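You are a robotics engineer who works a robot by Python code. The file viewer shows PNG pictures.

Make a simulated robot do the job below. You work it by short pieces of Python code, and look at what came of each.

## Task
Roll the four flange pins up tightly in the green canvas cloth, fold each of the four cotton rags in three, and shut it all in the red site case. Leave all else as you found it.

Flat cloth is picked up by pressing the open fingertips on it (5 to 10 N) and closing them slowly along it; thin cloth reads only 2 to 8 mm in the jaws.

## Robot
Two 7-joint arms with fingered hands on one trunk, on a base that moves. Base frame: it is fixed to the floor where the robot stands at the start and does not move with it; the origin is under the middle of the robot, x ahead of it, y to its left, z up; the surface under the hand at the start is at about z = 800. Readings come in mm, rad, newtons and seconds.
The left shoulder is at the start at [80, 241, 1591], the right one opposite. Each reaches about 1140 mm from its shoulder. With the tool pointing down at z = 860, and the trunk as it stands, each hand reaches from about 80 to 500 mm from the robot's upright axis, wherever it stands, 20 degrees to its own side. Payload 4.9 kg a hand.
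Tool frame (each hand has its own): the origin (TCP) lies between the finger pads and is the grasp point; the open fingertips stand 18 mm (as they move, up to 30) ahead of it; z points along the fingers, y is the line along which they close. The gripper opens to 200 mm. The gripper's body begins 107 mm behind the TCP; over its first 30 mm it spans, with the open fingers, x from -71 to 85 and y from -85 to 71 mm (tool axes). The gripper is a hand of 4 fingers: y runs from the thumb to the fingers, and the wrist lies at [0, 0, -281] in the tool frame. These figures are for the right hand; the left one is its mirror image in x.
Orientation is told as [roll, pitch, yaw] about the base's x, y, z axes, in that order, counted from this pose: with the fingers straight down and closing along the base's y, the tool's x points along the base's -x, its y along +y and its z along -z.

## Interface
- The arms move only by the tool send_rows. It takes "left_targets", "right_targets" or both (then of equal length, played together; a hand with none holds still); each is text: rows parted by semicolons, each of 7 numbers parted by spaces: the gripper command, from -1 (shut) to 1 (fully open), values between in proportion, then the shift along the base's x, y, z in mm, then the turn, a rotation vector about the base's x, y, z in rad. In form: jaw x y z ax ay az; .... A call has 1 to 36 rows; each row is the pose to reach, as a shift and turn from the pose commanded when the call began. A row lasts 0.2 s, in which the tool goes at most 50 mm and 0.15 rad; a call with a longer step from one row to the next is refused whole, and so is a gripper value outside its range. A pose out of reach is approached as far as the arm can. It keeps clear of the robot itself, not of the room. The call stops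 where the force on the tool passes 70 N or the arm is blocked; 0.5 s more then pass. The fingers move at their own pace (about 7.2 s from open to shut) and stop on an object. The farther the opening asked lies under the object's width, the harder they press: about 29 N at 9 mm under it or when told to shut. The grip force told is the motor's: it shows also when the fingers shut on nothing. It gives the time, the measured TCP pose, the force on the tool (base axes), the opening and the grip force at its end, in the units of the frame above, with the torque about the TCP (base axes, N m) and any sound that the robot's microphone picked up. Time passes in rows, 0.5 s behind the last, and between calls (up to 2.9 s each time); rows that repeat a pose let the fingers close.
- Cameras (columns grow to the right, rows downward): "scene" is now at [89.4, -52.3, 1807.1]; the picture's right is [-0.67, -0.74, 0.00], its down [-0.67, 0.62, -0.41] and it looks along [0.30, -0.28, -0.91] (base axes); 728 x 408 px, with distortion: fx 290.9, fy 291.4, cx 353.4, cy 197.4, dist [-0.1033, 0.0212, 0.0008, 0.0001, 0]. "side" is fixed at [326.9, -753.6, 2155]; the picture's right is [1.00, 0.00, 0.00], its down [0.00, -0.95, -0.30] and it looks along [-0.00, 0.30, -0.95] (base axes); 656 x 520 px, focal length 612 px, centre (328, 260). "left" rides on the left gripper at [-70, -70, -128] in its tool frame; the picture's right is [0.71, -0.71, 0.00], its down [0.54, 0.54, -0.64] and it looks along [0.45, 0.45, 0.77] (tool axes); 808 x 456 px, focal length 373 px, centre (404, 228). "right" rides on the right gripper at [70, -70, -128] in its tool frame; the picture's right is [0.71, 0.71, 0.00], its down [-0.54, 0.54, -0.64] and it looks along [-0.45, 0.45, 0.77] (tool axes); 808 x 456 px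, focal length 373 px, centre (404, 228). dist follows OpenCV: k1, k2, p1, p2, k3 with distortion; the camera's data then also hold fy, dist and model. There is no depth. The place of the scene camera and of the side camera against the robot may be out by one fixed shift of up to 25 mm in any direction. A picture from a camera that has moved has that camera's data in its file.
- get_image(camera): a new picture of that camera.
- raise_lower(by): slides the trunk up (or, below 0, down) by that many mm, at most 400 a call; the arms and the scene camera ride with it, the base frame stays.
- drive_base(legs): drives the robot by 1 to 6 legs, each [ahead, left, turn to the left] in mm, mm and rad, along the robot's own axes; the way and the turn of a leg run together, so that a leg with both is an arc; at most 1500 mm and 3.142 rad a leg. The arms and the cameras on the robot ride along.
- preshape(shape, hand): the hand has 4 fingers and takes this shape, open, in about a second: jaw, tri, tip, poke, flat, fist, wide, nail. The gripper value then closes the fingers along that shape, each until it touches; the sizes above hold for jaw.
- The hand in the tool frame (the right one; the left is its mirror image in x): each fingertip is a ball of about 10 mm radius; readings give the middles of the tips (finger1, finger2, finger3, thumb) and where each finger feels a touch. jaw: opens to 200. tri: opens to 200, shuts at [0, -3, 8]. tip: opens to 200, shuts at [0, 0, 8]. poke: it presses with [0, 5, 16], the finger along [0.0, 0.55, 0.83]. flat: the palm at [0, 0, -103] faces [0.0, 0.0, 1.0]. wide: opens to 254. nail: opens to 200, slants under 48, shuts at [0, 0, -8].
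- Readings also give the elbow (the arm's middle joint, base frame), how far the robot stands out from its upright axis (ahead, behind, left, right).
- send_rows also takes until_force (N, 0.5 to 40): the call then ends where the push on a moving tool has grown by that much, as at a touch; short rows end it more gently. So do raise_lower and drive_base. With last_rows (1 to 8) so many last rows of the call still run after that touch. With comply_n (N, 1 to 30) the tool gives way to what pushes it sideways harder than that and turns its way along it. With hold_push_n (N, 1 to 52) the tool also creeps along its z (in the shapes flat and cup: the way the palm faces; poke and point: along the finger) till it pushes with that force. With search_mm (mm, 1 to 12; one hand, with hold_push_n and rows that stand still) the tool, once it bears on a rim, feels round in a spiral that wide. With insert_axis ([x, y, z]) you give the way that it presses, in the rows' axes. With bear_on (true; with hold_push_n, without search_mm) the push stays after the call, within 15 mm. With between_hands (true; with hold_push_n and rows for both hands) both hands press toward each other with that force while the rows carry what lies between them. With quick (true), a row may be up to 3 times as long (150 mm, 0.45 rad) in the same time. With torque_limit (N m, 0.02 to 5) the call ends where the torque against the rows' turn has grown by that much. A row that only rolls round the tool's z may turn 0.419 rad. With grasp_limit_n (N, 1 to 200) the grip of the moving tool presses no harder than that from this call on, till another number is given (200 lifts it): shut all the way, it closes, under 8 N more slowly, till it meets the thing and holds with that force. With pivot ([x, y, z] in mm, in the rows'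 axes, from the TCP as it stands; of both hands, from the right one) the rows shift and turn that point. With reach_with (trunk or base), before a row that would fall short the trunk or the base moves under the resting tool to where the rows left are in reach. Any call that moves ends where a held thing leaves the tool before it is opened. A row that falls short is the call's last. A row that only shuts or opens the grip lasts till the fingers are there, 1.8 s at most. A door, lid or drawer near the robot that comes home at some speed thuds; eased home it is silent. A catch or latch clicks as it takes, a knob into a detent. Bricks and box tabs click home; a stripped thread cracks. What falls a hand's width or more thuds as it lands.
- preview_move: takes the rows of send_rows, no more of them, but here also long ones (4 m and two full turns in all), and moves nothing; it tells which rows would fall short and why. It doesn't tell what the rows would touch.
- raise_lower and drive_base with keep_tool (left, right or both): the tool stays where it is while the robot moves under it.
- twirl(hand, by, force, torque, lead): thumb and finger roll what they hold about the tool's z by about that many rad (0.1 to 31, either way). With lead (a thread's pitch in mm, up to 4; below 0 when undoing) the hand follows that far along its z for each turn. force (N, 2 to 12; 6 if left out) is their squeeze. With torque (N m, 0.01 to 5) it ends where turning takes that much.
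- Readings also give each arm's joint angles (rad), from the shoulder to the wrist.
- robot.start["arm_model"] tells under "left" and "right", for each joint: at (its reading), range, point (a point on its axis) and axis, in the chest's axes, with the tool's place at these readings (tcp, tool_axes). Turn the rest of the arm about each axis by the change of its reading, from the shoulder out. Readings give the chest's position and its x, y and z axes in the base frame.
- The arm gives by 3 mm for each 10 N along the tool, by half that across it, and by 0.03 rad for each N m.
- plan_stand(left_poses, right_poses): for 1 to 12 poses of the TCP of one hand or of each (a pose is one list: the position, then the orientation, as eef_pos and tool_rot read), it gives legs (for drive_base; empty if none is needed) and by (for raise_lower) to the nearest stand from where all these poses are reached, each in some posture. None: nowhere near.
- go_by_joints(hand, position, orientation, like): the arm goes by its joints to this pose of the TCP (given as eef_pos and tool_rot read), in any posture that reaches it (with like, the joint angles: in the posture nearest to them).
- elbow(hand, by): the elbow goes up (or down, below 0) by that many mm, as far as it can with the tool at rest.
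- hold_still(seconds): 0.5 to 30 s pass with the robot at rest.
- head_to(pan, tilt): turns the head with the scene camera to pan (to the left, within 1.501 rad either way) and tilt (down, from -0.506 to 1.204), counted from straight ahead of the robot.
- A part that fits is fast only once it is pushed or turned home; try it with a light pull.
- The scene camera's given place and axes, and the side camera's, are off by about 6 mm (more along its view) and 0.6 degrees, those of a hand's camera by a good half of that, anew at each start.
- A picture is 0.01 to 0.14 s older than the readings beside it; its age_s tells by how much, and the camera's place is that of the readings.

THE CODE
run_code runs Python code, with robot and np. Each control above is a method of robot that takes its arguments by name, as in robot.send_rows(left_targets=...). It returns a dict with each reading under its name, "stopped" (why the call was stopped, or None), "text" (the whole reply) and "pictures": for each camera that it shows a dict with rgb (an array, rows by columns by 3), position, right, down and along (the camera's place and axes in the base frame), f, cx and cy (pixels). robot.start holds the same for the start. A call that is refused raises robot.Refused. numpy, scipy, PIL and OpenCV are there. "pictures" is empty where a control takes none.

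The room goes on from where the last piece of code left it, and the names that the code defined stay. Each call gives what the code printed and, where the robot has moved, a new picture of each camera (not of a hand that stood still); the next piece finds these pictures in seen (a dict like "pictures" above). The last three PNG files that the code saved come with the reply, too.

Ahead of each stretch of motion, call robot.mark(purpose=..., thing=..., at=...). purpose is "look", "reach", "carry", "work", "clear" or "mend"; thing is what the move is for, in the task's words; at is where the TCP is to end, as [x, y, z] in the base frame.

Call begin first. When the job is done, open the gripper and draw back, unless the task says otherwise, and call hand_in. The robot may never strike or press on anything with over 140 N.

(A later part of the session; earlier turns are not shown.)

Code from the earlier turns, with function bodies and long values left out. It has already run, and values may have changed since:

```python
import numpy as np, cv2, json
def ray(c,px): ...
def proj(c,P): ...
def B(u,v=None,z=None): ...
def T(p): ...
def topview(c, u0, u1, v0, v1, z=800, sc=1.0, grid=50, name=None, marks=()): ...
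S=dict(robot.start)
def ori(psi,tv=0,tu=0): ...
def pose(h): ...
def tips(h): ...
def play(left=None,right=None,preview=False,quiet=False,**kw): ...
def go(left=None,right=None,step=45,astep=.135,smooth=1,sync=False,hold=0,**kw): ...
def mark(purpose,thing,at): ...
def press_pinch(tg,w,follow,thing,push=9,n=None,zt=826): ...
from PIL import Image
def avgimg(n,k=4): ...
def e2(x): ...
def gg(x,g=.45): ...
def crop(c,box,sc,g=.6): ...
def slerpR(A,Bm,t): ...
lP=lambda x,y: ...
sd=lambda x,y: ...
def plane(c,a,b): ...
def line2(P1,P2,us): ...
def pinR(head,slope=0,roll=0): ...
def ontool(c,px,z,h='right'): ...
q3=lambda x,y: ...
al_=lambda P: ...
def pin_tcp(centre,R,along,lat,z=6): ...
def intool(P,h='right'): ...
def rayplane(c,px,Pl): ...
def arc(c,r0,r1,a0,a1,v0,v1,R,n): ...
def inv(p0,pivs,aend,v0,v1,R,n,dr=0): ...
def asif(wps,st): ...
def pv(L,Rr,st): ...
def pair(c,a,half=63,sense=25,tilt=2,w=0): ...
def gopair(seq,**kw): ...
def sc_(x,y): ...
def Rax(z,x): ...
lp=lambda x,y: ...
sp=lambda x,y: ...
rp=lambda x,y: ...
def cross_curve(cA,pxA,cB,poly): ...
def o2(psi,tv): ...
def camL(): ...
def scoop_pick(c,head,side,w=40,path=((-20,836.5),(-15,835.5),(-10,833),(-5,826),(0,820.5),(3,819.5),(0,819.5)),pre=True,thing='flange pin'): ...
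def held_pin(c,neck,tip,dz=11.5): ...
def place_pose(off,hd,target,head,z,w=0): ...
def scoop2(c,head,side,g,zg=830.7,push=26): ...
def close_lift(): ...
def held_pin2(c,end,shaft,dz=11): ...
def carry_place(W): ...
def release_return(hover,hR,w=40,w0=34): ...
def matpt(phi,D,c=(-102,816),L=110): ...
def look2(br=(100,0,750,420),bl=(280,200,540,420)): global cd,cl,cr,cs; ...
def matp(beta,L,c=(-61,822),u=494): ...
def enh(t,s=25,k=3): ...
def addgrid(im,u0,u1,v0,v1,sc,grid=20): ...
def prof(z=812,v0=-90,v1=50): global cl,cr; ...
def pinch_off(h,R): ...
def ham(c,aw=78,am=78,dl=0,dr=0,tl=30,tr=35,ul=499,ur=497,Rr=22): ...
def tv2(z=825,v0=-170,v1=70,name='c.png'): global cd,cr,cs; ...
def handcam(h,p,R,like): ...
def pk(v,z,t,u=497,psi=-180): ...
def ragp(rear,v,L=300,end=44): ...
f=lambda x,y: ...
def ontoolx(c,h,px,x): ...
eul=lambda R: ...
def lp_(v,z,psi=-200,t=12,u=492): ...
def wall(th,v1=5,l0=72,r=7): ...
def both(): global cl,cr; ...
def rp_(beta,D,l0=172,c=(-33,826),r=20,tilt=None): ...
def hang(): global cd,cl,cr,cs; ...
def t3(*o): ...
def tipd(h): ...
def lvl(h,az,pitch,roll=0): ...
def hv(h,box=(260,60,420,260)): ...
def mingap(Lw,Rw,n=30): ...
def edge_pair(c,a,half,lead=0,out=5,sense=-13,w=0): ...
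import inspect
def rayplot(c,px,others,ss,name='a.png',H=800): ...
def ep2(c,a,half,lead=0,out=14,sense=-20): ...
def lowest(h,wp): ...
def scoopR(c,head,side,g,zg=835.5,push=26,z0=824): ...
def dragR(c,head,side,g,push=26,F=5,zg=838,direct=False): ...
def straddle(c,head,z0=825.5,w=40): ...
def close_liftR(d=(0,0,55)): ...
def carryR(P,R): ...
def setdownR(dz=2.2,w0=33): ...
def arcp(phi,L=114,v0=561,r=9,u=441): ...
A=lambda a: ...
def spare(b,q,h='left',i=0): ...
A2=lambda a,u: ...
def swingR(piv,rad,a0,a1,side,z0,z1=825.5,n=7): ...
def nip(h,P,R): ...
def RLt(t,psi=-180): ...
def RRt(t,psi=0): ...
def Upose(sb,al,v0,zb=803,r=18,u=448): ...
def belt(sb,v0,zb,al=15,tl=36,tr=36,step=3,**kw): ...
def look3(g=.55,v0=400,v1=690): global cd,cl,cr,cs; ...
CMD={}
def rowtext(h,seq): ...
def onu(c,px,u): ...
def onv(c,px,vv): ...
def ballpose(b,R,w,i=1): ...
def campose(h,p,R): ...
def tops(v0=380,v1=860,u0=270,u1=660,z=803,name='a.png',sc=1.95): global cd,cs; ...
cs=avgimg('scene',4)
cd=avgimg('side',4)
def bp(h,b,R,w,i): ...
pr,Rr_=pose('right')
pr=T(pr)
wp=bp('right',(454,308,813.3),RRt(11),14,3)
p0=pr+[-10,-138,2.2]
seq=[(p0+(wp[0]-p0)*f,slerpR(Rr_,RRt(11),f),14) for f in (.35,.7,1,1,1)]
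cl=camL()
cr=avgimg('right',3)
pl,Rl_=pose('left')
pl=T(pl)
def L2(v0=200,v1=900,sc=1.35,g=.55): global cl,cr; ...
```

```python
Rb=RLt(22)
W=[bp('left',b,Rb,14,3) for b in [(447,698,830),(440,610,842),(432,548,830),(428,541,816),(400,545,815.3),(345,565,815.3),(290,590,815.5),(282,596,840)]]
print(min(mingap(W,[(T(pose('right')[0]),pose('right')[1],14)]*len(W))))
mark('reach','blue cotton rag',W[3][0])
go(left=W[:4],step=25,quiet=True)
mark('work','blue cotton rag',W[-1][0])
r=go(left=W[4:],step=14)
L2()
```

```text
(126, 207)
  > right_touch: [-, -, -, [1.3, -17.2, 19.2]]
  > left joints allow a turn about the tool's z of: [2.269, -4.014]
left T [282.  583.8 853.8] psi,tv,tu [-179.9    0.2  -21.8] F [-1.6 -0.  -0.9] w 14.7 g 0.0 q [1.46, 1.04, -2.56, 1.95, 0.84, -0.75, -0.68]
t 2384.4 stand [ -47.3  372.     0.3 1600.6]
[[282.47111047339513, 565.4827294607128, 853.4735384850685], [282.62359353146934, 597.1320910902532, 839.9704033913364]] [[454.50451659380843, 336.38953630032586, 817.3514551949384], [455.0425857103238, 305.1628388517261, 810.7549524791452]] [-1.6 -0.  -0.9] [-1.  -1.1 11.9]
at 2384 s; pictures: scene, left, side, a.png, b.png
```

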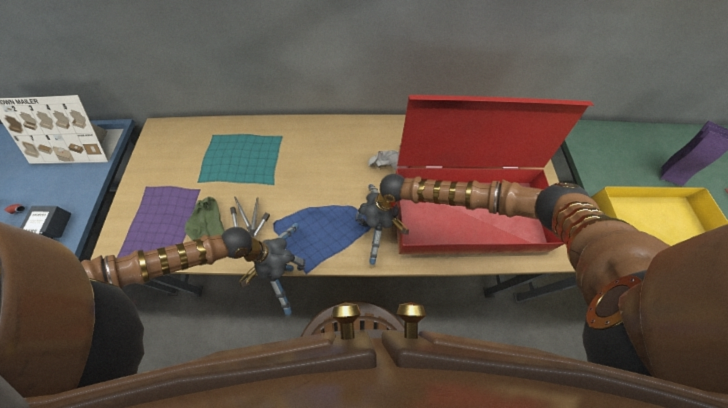

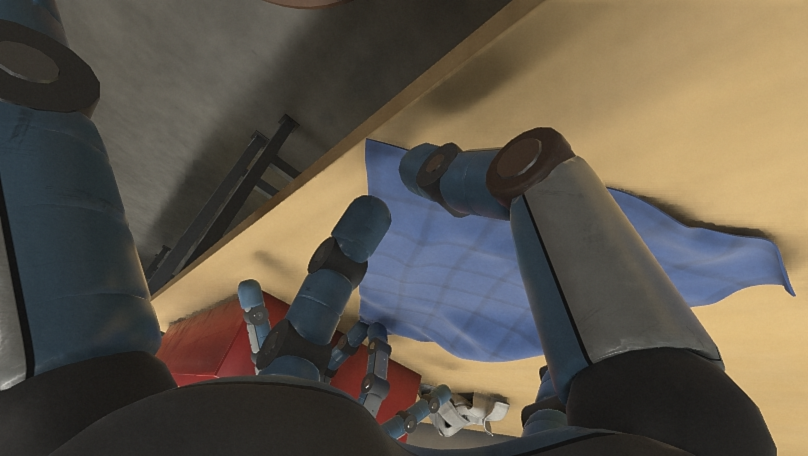

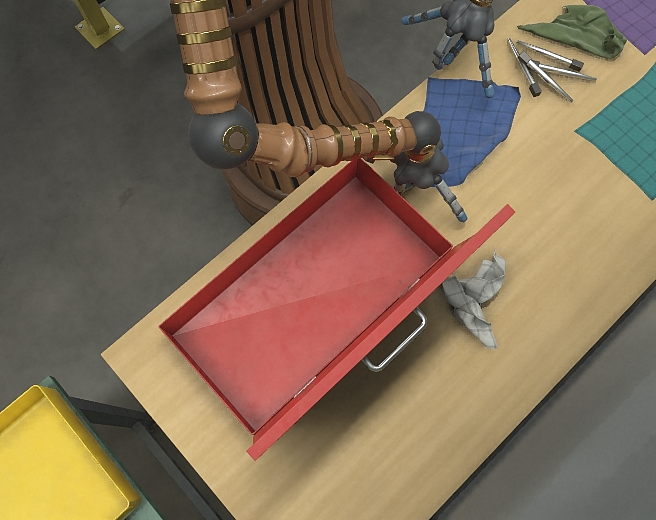

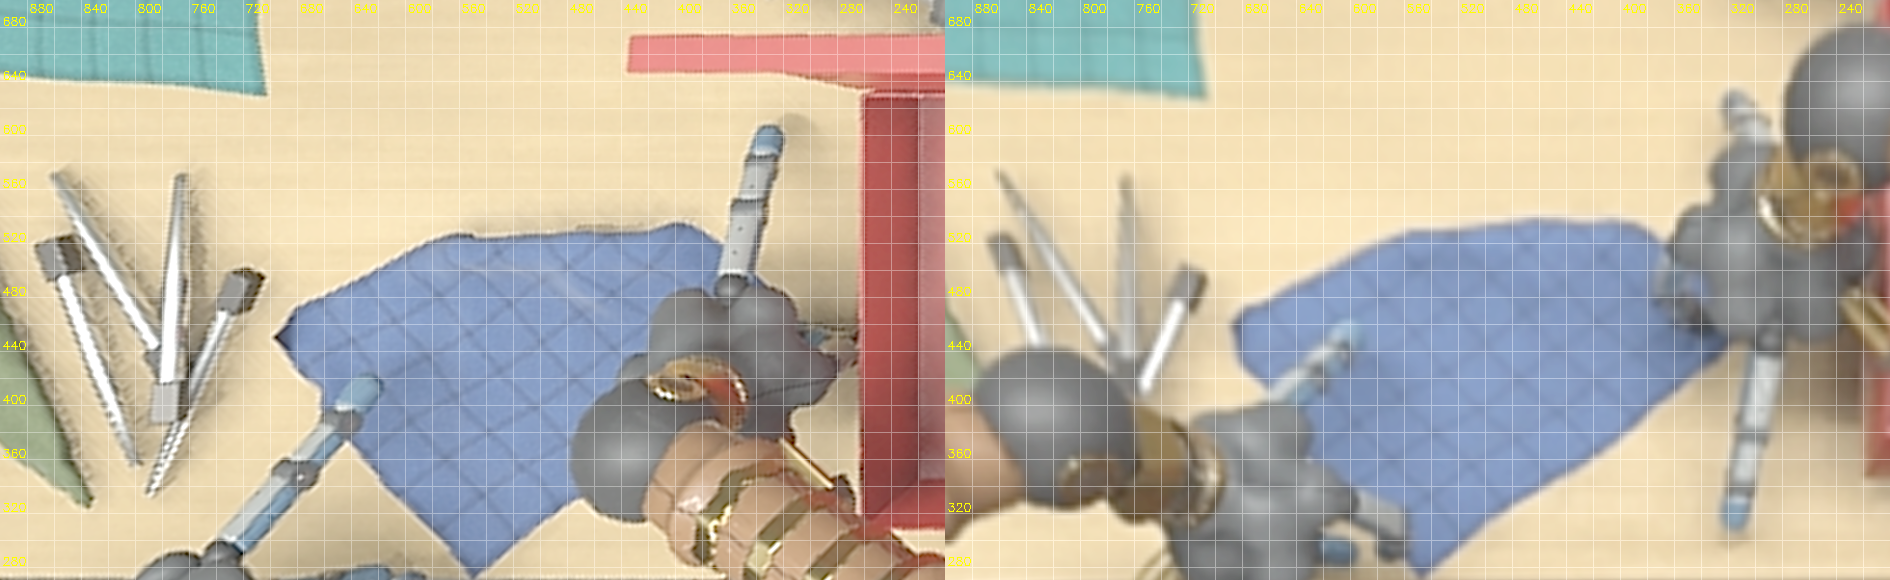

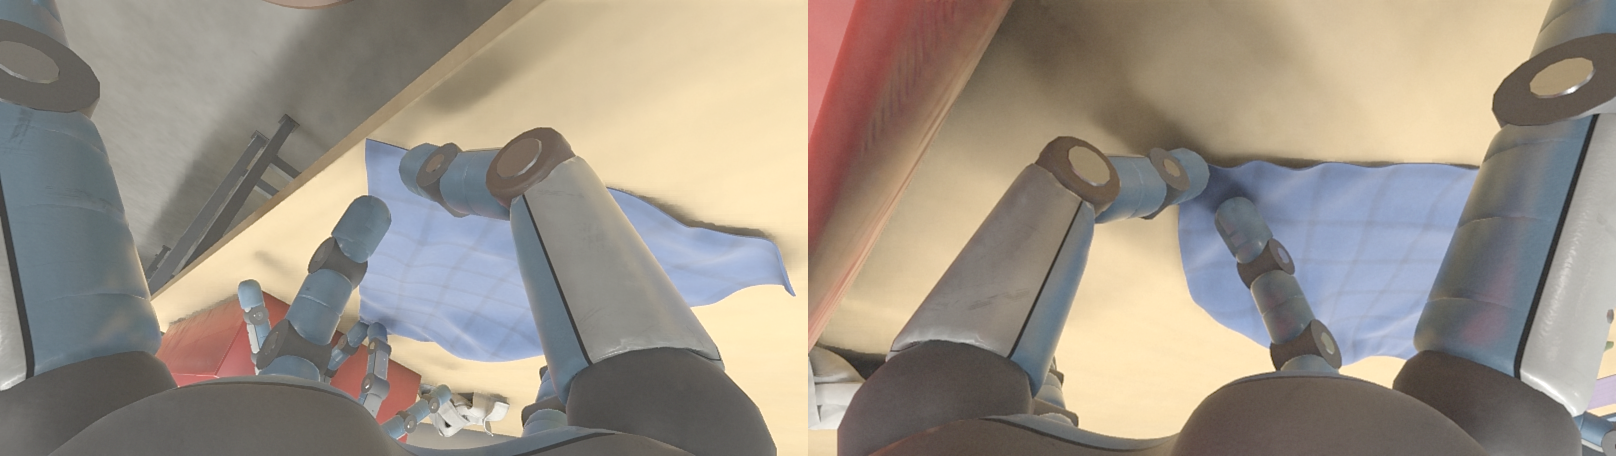

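```python
pr,Rr_=pose('right');pr=T(pr)
Rc=ori(-180+(-48),0,0)   # placeholder check of closing direction
def cdir(R): 
    d=T(B(np.array([500.,0,900]))+R@np.array([0,100,0]))-np.array([500.,0,900]);return d.round(0)
for ps in (-180,-135,-228,-138): print(ps,cdir(ori(ps)))
tops(700,1150,270,640,sc=2.1,z=810)
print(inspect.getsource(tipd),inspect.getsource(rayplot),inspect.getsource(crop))
```

```text
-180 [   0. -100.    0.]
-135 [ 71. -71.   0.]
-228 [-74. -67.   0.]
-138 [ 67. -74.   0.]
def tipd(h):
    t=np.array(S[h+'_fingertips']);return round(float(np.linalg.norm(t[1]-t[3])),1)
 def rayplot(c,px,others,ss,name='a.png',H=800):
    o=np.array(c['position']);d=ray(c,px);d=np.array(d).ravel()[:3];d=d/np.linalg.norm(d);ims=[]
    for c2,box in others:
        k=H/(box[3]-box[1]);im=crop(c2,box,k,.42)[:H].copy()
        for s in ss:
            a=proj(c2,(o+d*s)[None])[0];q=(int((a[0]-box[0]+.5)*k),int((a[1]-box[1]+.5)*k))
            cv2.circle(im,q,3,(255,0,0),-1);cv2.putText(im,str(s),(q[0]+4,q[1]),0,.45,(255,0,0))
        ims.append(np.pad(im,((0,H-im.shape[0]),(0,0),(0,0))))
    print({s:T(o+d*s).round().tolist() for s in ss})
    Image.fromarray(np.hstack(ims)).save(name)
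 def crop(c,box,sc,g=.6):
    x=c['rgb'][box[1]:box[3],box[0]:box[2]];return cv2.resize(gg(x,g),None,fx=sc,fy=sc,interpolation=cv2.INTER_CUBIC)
at 2384 s; pictures: a.png
```

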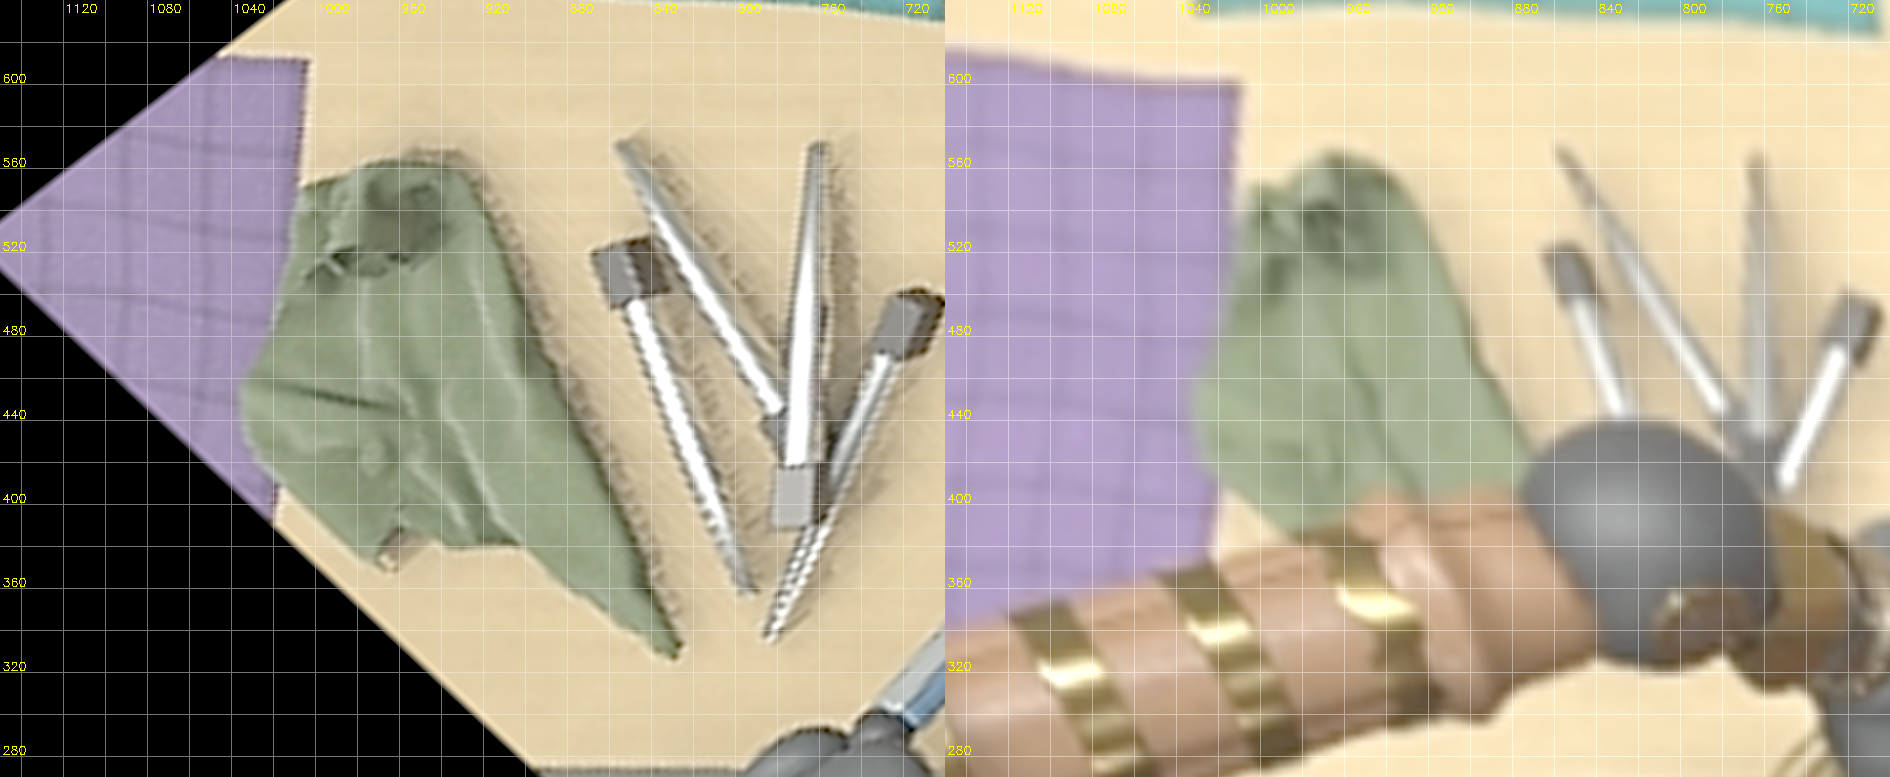

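```python
Rc=ori(-143)
pr,Rr_=pose('right');pr=T(pr)
mark('reach','green canvas cloth',(351,857,834))
Lw=[((300,680,880),slerpR(RLt(22),Rc,.4),30),((335,810,875),slerpR(RLt(22),Rc,.9),46),((351,857,846),Rc,46)]
Rw=[(pr+[0,3,45],Rr_,14),(pr+[-10,10,130],slerpR(Rr_,ori(-40,0,20),.5),30),((420,300,1030),ori(-50,0,25),40)]
print(min(mingap(Lw,Rw)))
go(left=Lw,right=Rw,step=40,quiet=True)
cl=camL();Image.fromarray(gg(topview(cl,290,450,780,940,z=805,sc=5,grid=10,marks=None),.55)).save('a.png')
print(tips('left').round())
```

```text
(224, 316)
Traceback (most recent call last):
  File "code528", line 8, in <module>
    cl=camL();Image.fromarray(gg(topview(cl,290,450,780,940,z=805,sc=5,grid=10,marks=None),.55)).save('a.png')
                                 ~~~~~~~^^^^^^^^^^^^^^^^^^^^^^^^^^^^^^^^^^^^^^^^^^^^^^^^^^
  File "code3", line 28, in topview
    for m in marks:
             ^^^^^
TypeError: 'NoneType' object is not iterable
at 2387 s; pictures: scene, right, left, side
```

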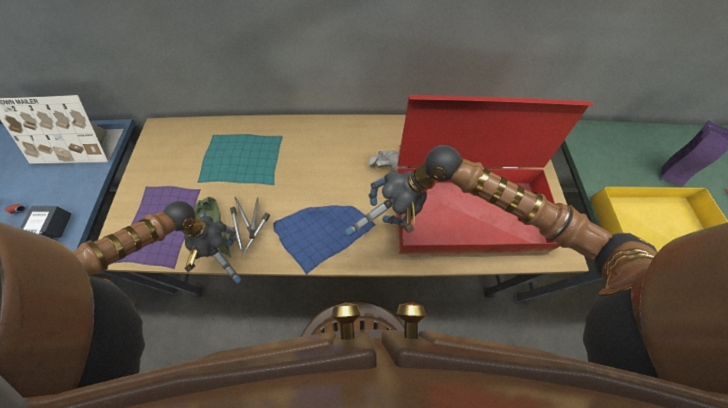

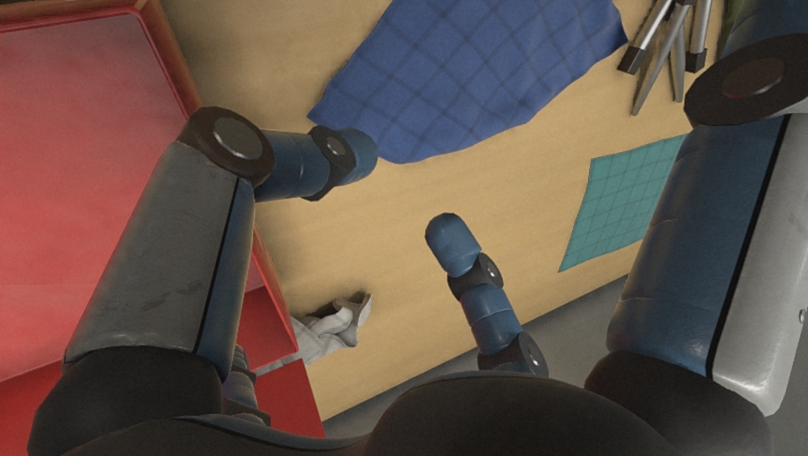

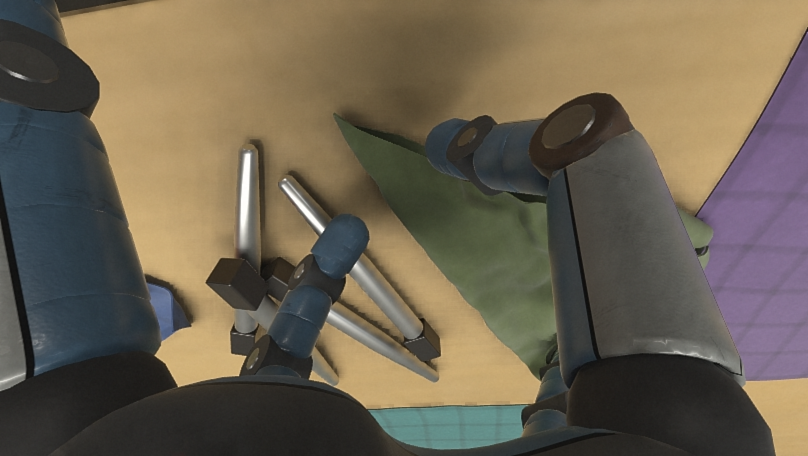

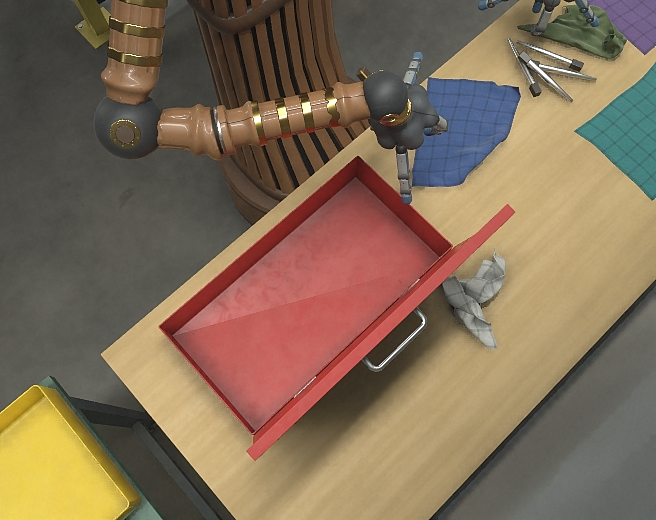

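```python
t=tips('left');print(t.round())
Image.fromarray(gg(topview(cl,290,450,780,940,z=806,sc=5,grid=10,marks=[tuple(t[1][:2]),tuple(t[3][:2])]),.55)).save('a.png')
```

```text
[[237. 770. 858.]
 [371. 831. 838.]
 [465. 945. 857.]
 [332. 882. 838.]]
at 2387 s; pictures: a.png
```

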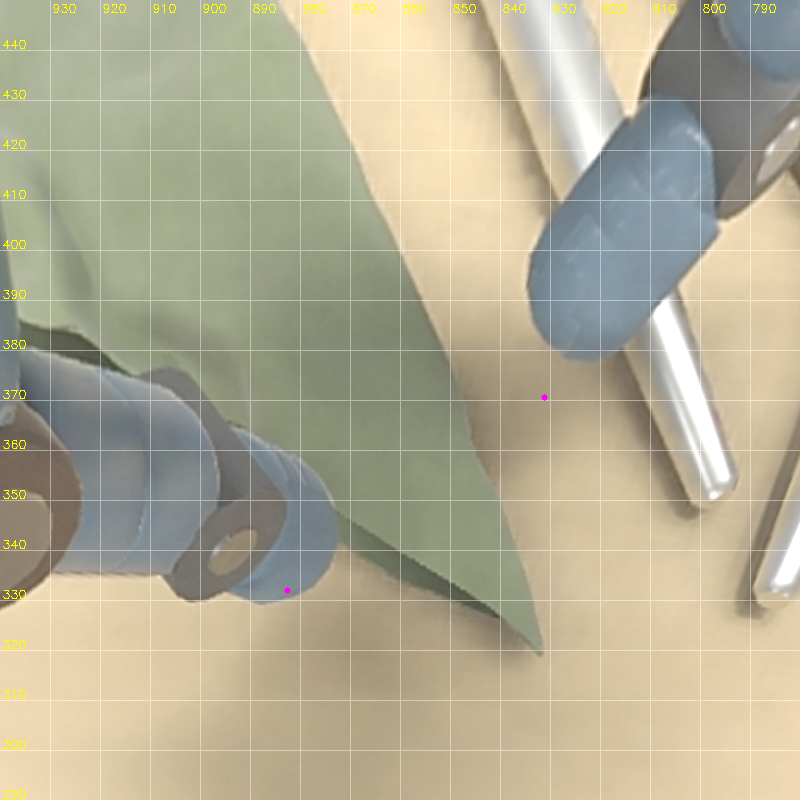

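```python
press_pinch({'left':((344,857),Rc,(0,0))},44,0,'green canvas cloth',push=7,zt=825)
p=T(pose('left')[0]);print(tipd('left'))
RH=lvl('left',25,25)
Lw=[(p+[5,8,40],Rc,0),((400,900,980),slerpR(Rc,RH,.2),0),((440,880,1200),slerpR(Rc,RH,.6),0),((450,720,1310),slerpR(Rc,RH,.9),0),((440,560,1310),RH,0)]
go(left=Lw,preview=True)
mark('carry','green canvas cloth',Lw[0][0])
r=go(left=Lw[:1],step=12,grasp_limit_n=16);print(tipd('left'))
```

```text
{'left': (np.float64(818.9), np.float64(5.8))}
  > left_mean force: [-1.22, 0.4, 7.61]
  > left_touch: [-, [-1.5, 10.9, 21.1], -, [-0.8, -10.0, 20.8]]
  > right_mean force: [-0.3, 0.49, 0.21]
  > left joints allow a turn about the tool's z of: [2.793, -3.665]
left T [344.9 856.5 821.1] psi,tv,tu [-143.    -0.1    0.1] F [-1.  -0.7  7.4] w 0.0 g 6.8 q [1.58, 1.09, -2.38, 1.68, 0.85, -0.94, -0.38]
t 2394.1 stand [ -47.3  372.     0.3 1601. ]
left [[-116.1, -0.1, 5.7], [-0.8, 11.5, 10.1], [128.9, 0.0, 0.0], [0.2, -7.6, 10.1]]
19.1
every row is in reach
left fingertips at the last pose, as now bent (base frame): [[688.0, 12.0, 1411.0], [716.0, 51.0, 1304.0], [730.0, 114.0, 1191.0], [698.0, 58.0, 1304.0]]
  > left joints allow a turn about the tool's z of: [2.793, -3.665]
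left T [349.1 864.4 858.5] psi,tv,tu [-143.    -0.1   -0.1] F [-1.6  0.7 -2.1] w 0.0 g 16.2 q [1.59, 1.15, -2.35, 1.76, 0.88, -0.98, -0.37]
t 2395.8 stand [ -47.3  372.     0.3 1600.9]
19.1
at 2396 s; pictures: scene, left, side
```

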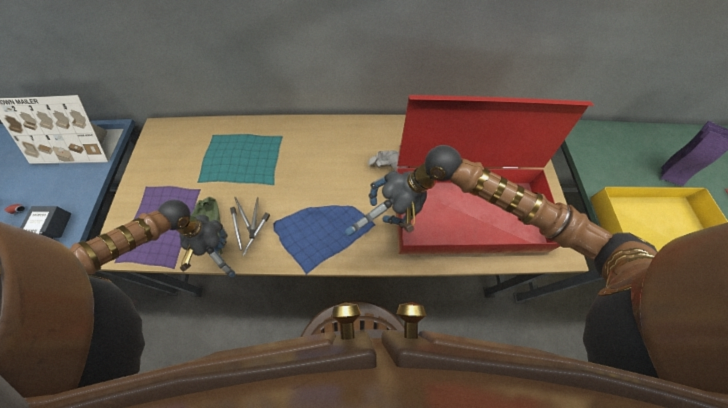

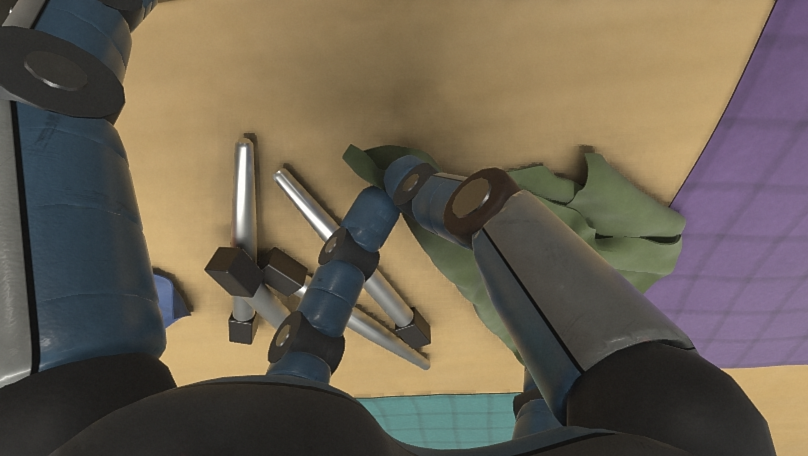

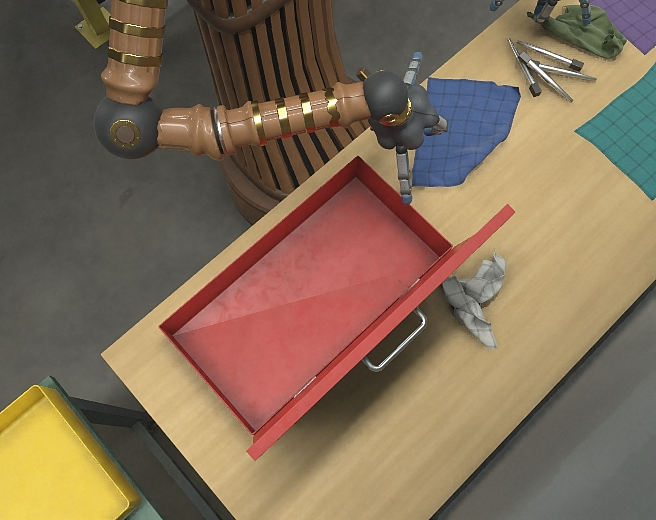

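```python
RR_=lvl('right',25,25)
Rw=[((410,270,1060),RR_,40)]
mark('carry','green canvas cloth',Lw[-1][0])
r=go(left=Lw[1:],right=Rw,step=40,smooth=2,hold=3);print(tipd('left'))
hang()
Image.fromarray(np.hstack([crop(cs,(200,110,420,330),4,.5),crop(cd,(380,0,600,220),4,.5)])).save('a.png')
Image.fromarray(np.hstack([gg(cl['rgb'],.5),gg(cr['rgb'],.5)])).save('b.png')
```

```text
> left_mean force: [-1.53, 0.6, 0.74]
  > right_mean force: [0.93, -0.43, 0.72]
  > left joints allow a turn about the tool's z of: [3.84, -3.142]
  > right joints allow a turn about the tool's z of: [3.665, -3.316]
left T [ 440.7  559.7 1310.8] psi,tv,tu [-79.  -22.6 -62.7] F [-1.5 -0.9  0.8] w 0.0 g 15.7 q [1.72, 1.3, -1.95, 2.41, 1.84, -0.55, 0.74]
right T [ 409.6  270.2 1059.4] psi,tv,tu [-101.1  -22.8   62.7] F [0.5 0.6 0.9] w 39.9 g 0.2 q [1.72, 0.98, -2.43, 2.08, 1.63, -0.34, 0.41]
t 2401.5 stand [ -47.3  372.     0.3 1600.5]
18.0
at 2403 s; pictures: scene, right, left, side, a.png, b.png
```

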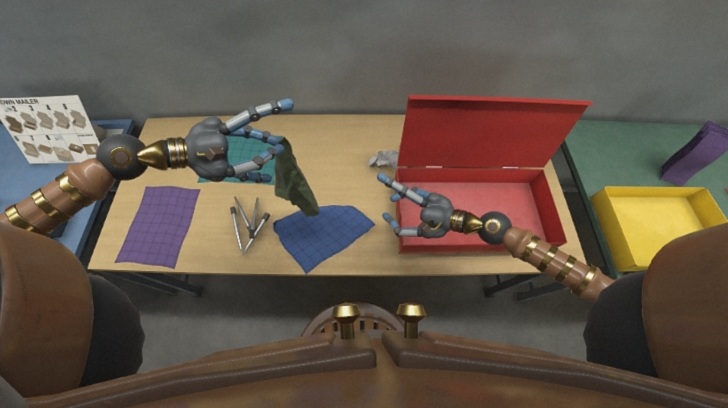

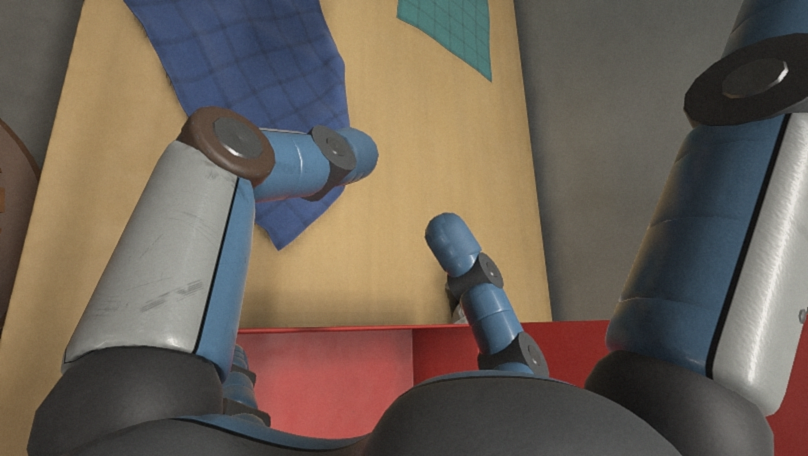

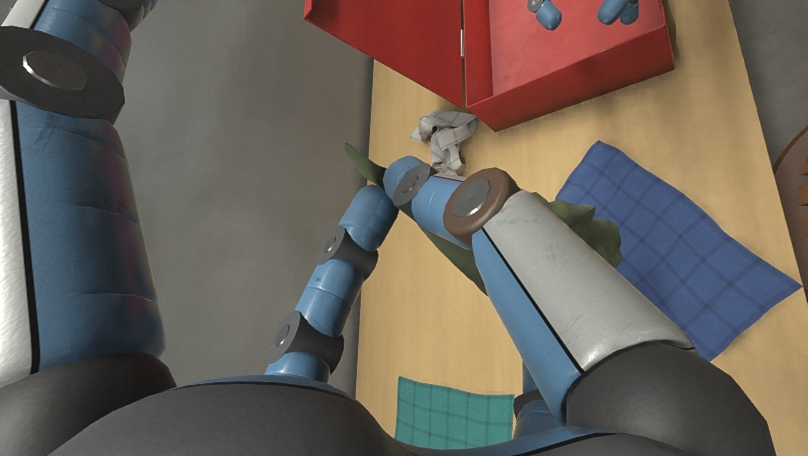

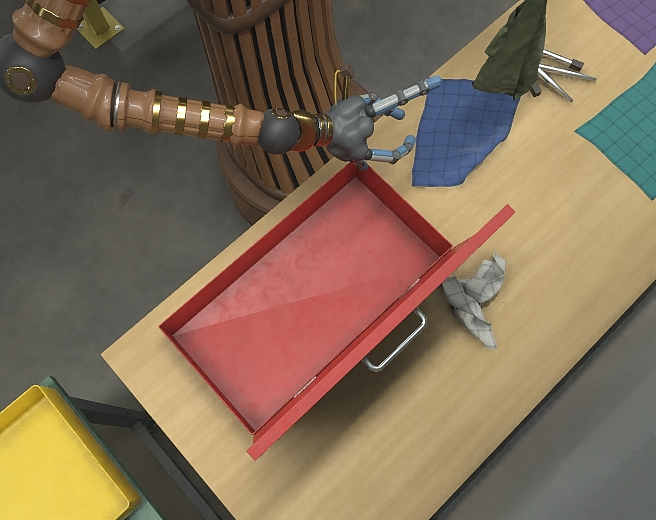

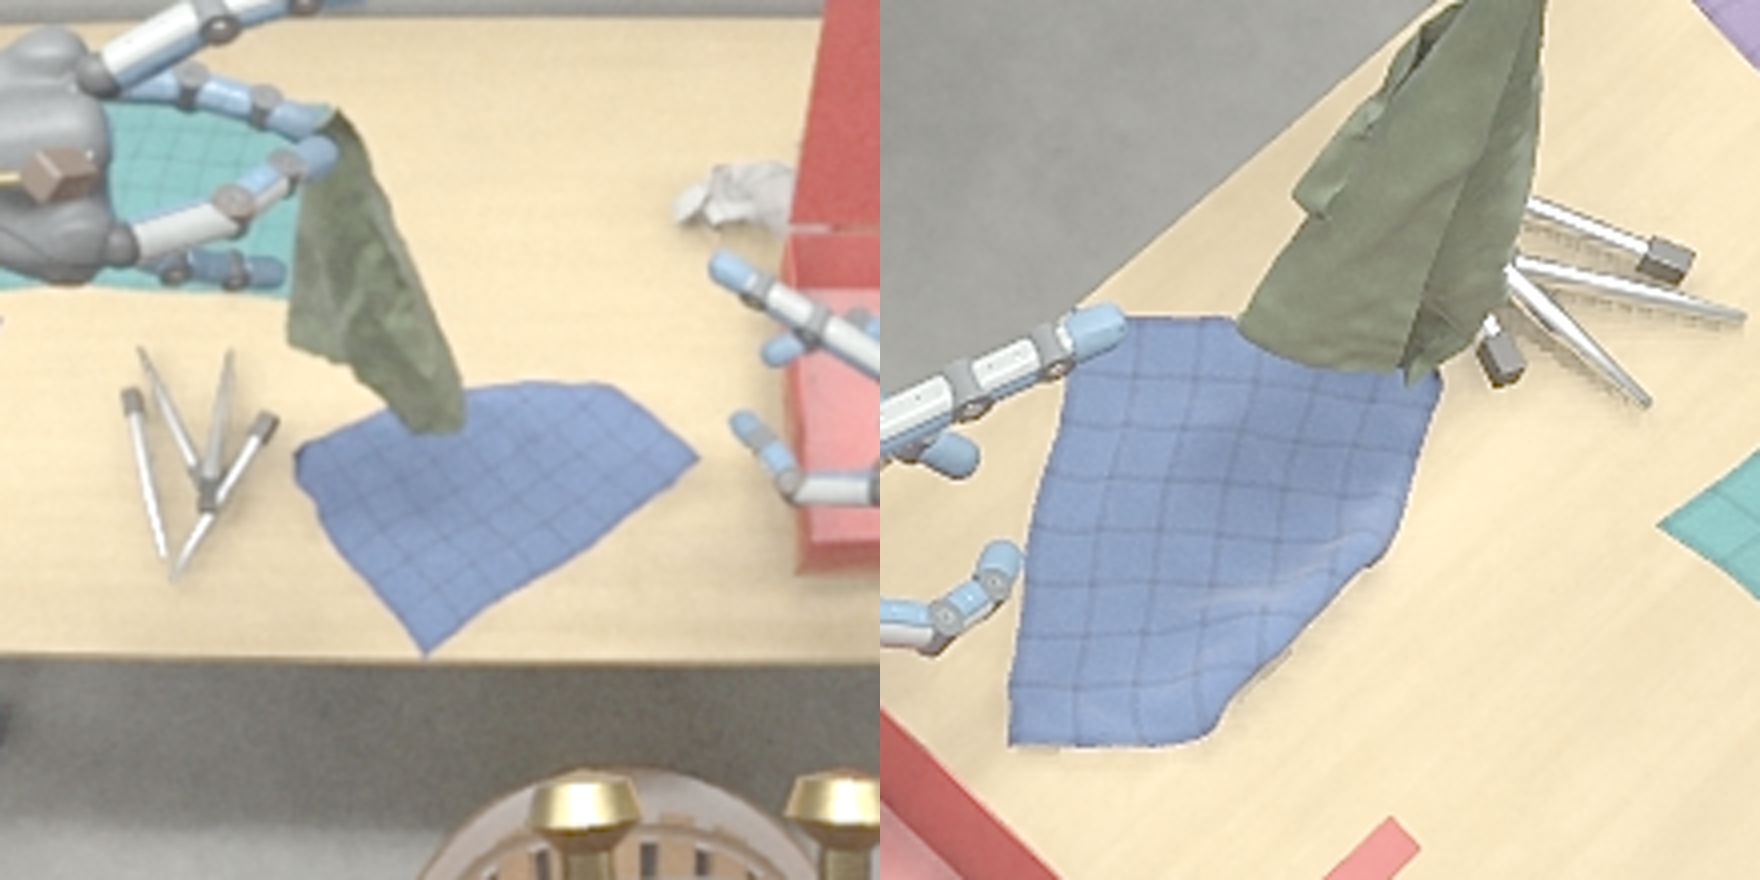

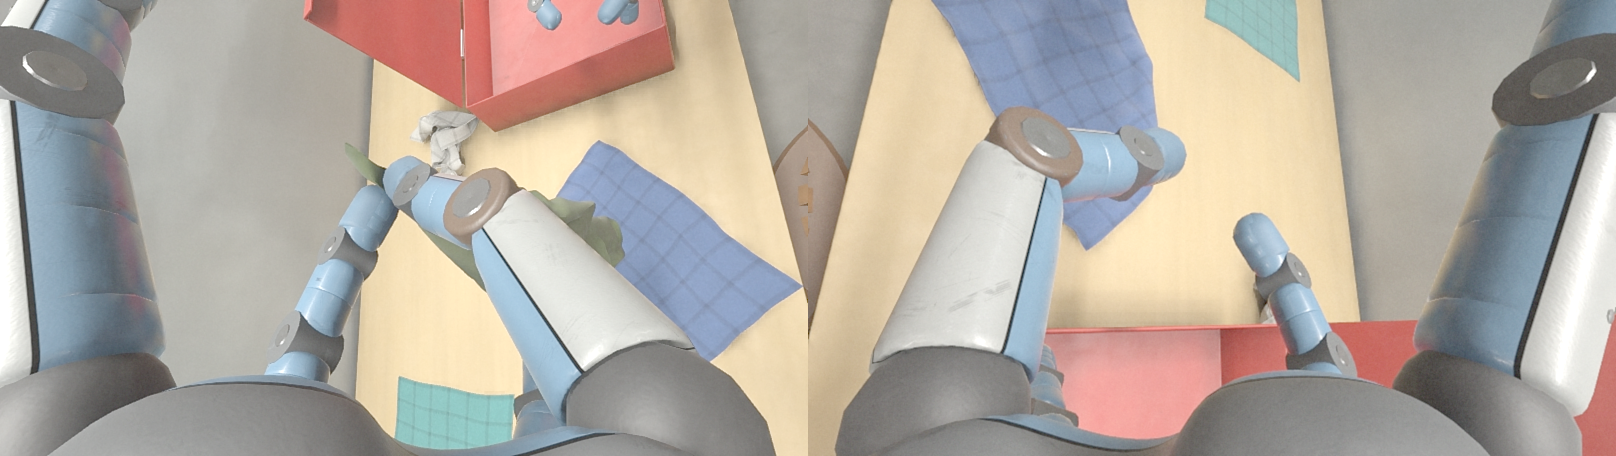

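```python
hang()
cs=avgimg('scene',5);cd=avgimg('side',5)
Image.fromarray(np.hstack([crop(cs,(255,125,335,230),8,.42),crop(cd,(455,0,560,105),8,.42)])).save('a.png')
for a in [(303,218),(315.5,217.5),(272.5,195.5)]:
    for b in [(470,82.5),(512,96),(484,49),(529,85)]:
        print(a,b,end=' ');t3((cs,a),(cd,b))
```

```text
(303, 218) (470, 82.5) [409. 533. 954.] [14.3, 14.3]
(303, 218) (512, 96) [464. 579. 890.] [26.9, 26.9]
(303, 218) (484, 49) [ 389.  537. 1039.] [9.3, 9.3]
(303, 218) (529, 85) [468. 589. 921.] [47.6, 47.6]
(315.5, 217.5) (470, 82.5) [410. 502. 979.] [0.6, 0.6]
(315.5, 217.5) (512, 96) [464. 541. 925.] [42.0, 42.0]
(315.5, 217.5) (484, 49) [ 390.  507. 1063.] [22.4, 22.4]
(315.5, 217.5) (529, 85) [467. 550. 958.] [61.7, 61.7]
(272.5, 195.5) (470, 82.5) [ 433.  569. 1002.] [73.7, 73.7]
(272.5, 195.5) (512, 96) [494. 632. 915.] [39.1, 39.1]
(272.5, 195.5) (484, 49) [ 413.  577. 1068.] [45.4, 45.4]
(272.5, 195.5) (529, 85) [500. 648. 930.] [17.3, 17.3]
at 2409 s; pictures: a.png
```

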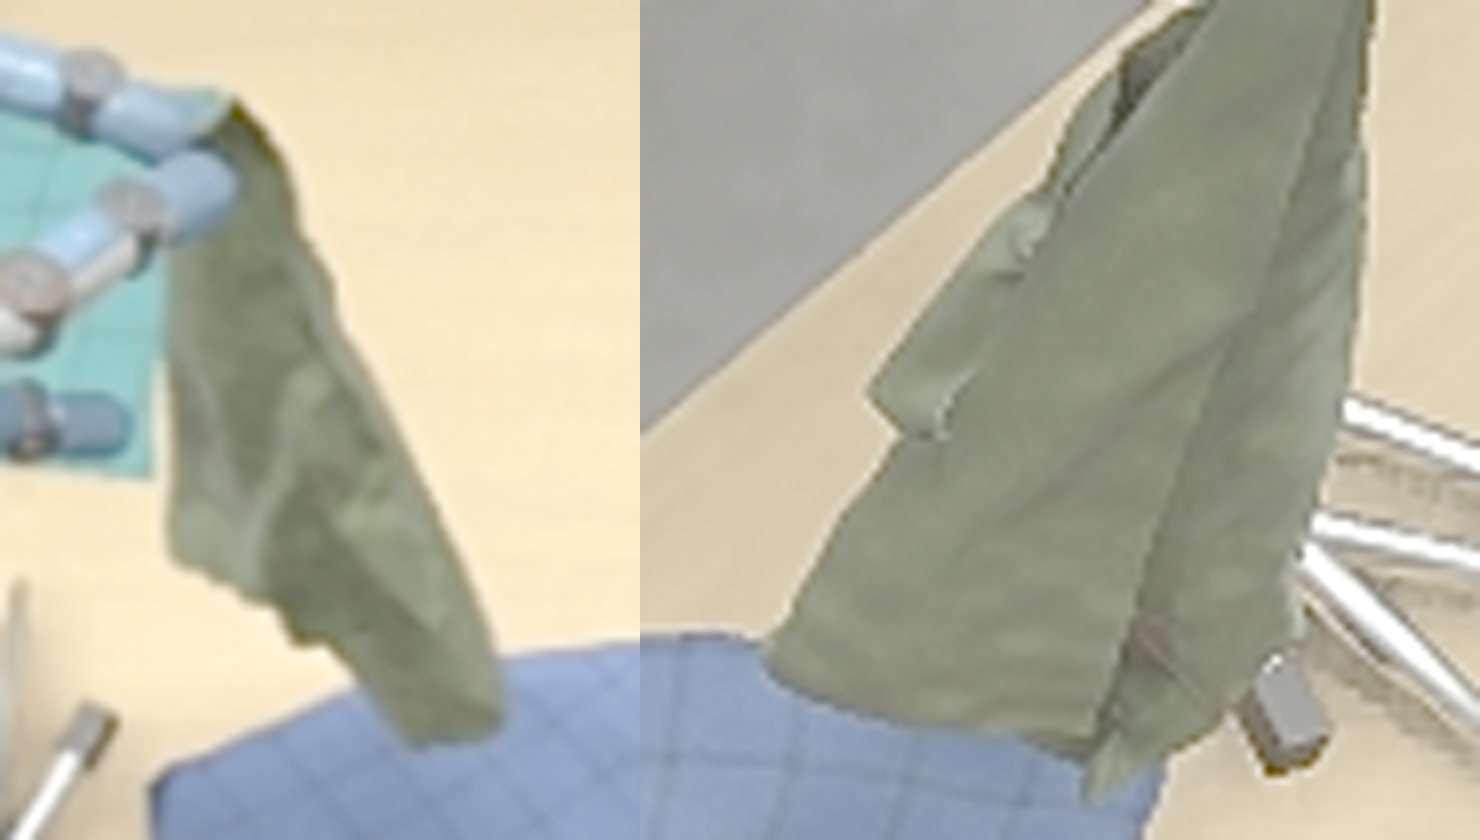

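```python
N0=T(pose('left')[0])+pinch_off('left',pose('left')[1]);print(N0)
o=np.array(cd['position']);d=np.array(ray(cd,(511.9,100))).ravel()[:3];d/=np.linalg.norm(d)
print(T(o))
for s in range(1340,1540,20):
    p=o+d*s;print(s,T(p).round(),np.linalg.norm(T(p)-N0).round(),((proj(cs,p[None])[0]-[255,125])*8).round())
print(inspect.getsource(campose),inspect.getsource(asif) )
```

```text
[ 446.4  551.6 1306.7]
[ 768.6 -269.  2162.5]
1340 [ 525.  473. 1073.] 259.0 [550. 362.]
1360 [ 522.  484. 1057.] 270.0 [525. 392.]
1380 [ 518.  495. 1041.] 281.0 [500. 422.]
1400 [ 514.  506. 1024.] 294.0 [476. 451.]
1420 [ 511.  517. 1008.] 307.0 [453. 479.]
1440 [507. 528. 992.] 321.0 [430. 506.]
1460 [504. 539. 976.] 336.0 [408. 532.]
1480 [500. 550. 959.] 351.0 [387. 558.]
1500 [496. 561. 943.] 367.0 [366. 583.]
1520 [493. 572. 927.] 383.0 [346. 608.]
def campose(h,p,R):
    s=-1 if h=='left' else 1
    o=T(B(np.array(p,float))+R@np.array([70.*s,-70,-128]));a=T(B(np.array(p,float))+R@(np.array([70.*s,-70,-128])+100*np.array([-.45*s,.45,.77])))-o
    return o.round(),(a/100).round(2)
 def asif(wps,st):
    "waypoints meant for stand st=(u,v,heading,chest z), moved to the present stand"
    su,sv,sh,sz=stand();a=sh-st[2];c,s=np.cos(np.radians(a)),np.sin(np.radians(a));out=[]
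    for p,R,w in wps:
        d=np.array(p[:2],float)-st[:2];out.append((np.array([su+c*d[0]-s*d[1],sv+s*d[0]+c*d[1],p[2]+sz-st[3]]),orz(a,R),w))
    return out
at 2409 s; pictures: none, as the robot has not moved
```

```python
for pit,ro in [(58,90),(50,90),(45,95)]:
    R=lvl('left',25,pit,ro);print(pit,ro,cdir(R))
    go(left=[((445,560,1305),R,0)],preview=True)
Rr2=lvl('right',20,8);print(campose('right',(430,380,1020),Rr2))
go(right=[((430,380,1020),Rr2,40)],preview=True)
```

```text
58 90 [ 36. -77.  53.]
every row is in reach
left fingertips at the last pose, as now bent (base frame): [[604.0, 99.0, 1300.0], [706.0, 46.0, 1302.0], [818.0, 14.0, 1300.0], [713.0, 60.0, 1293.0]]
50 90 [ 32. -69.  64.]
every row is in reach
left fingertips at the last pose, as now bent (base frame): [[604.0, 99.0, 1300.0], [706.0, 46.0, 1304.0], [818.0, 14.0, 1300.0], [712.0, 59.0, 1293.0]]
45 95 [ 22. -68.  70.]
every row is in reach
left fingertips at the last pose, as now bent (base frame): [[607.0, 105.0, 1293.0], [705.0, 47.0, 1305.0], [815.0, 7.0, 1308.0], [712.0, 57.0, 1293.0]]
(array([ 324.,  294., 1107.]), array([ 0.7,  0.5, -0.6]))
every row is in reach
right fingertips at the last pose, as now bent (base frame): [[579.0, -51.0, 1166.0], [590.0, -78.0, 1019.0], [541.0, -67.0, 877.0], [567.0, -23.0, 1019.0]]
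at 2409 s; pictures: scene, side
```

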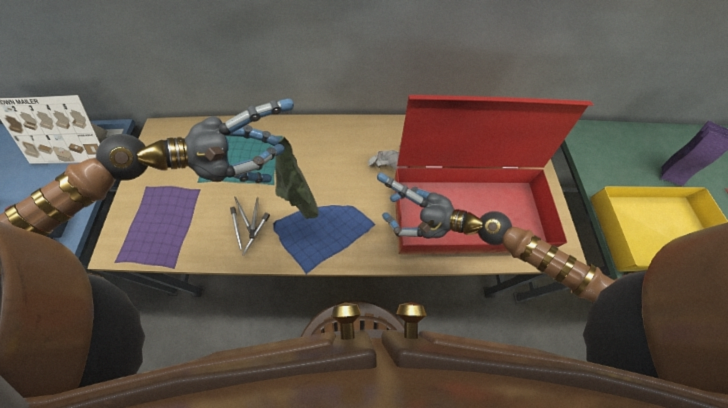

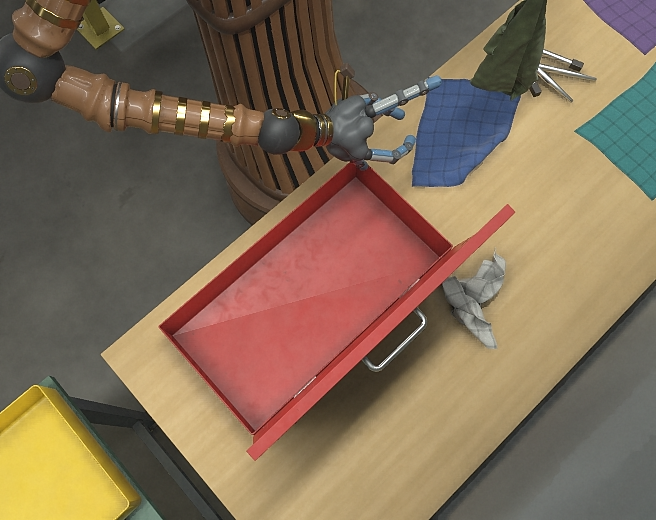

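```python
RH2=lvl('left',25,60,95)
Lw=[((445,560,1308),RH2,0)];Rw=[((410,350,1000),lvl('right',20,6),40)]
print(min(mingap(Lw,Rw)))
mark('reach','green canvas cloth',Rw[0][0])
r=go(left=Lw,right=Rw,step=40,astep=.11,smooth=2,hold=4)
def HV(bs=(245,115,345,235),bd=(440,0,560,120)):
    global cs,cd,cl,cr
    cs=avgimg('scene',4);cd=avgimg('side',4);cl=camL();cr=avgimg('right',2)
    ks=840/(bs[3]-bs[1]);kd=840/(bd[3]-bd[1])
    Image.fromarray(np.hstack([crop(cs,bs,ks,.42)[:840],crop(cd,bd,kd,.42)[:840]])).save('a.png')
    Image.fromarray(np.hstack([gg(cl['rgb'],.45),gg(cr['rgb'],.45)])).save('b.png')
    print('scale',ks,kd,'tipd',tipd('left'),tipd('right'))
HV()
```

```text
(234, 360)
  > left_mean force: [-1.1, 0.35, -0.8]
  > right_mean force: [0.38, 0.32, 1.51]
  > left joints allow a turn about the tool's z of: [2.967, -3.142]
  > right joints allow a turn about the tool's z of: [3.84, -2.443]
left T [ 445.   561.1 1307.7] psi,tv,tu [-162.9  -12.1  -27.5] F [-1.  -0.6 -0.8] w 0.0 g 16.1 q [1.34, 1.6, -1.73, 2.47, 1.46, -0.92, -0.09]
right T [ 410.6  349.7 1000. ] psi,tv,tu [-92.5 -19.7  83.4] F [-0.   0.6  1.4] w 39.9 g 0.1 q [1.74, 0.67, -2.47, 1.68, 2.44, -0.62, -0.58]
t 2413.4 stand [ -47.3  372.     0.3 1601. ]
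scale 7.0 7.0 tipd 17.5 59.0
at 2414 s; pictures: scene, right, left, side, a.png, b.png
```

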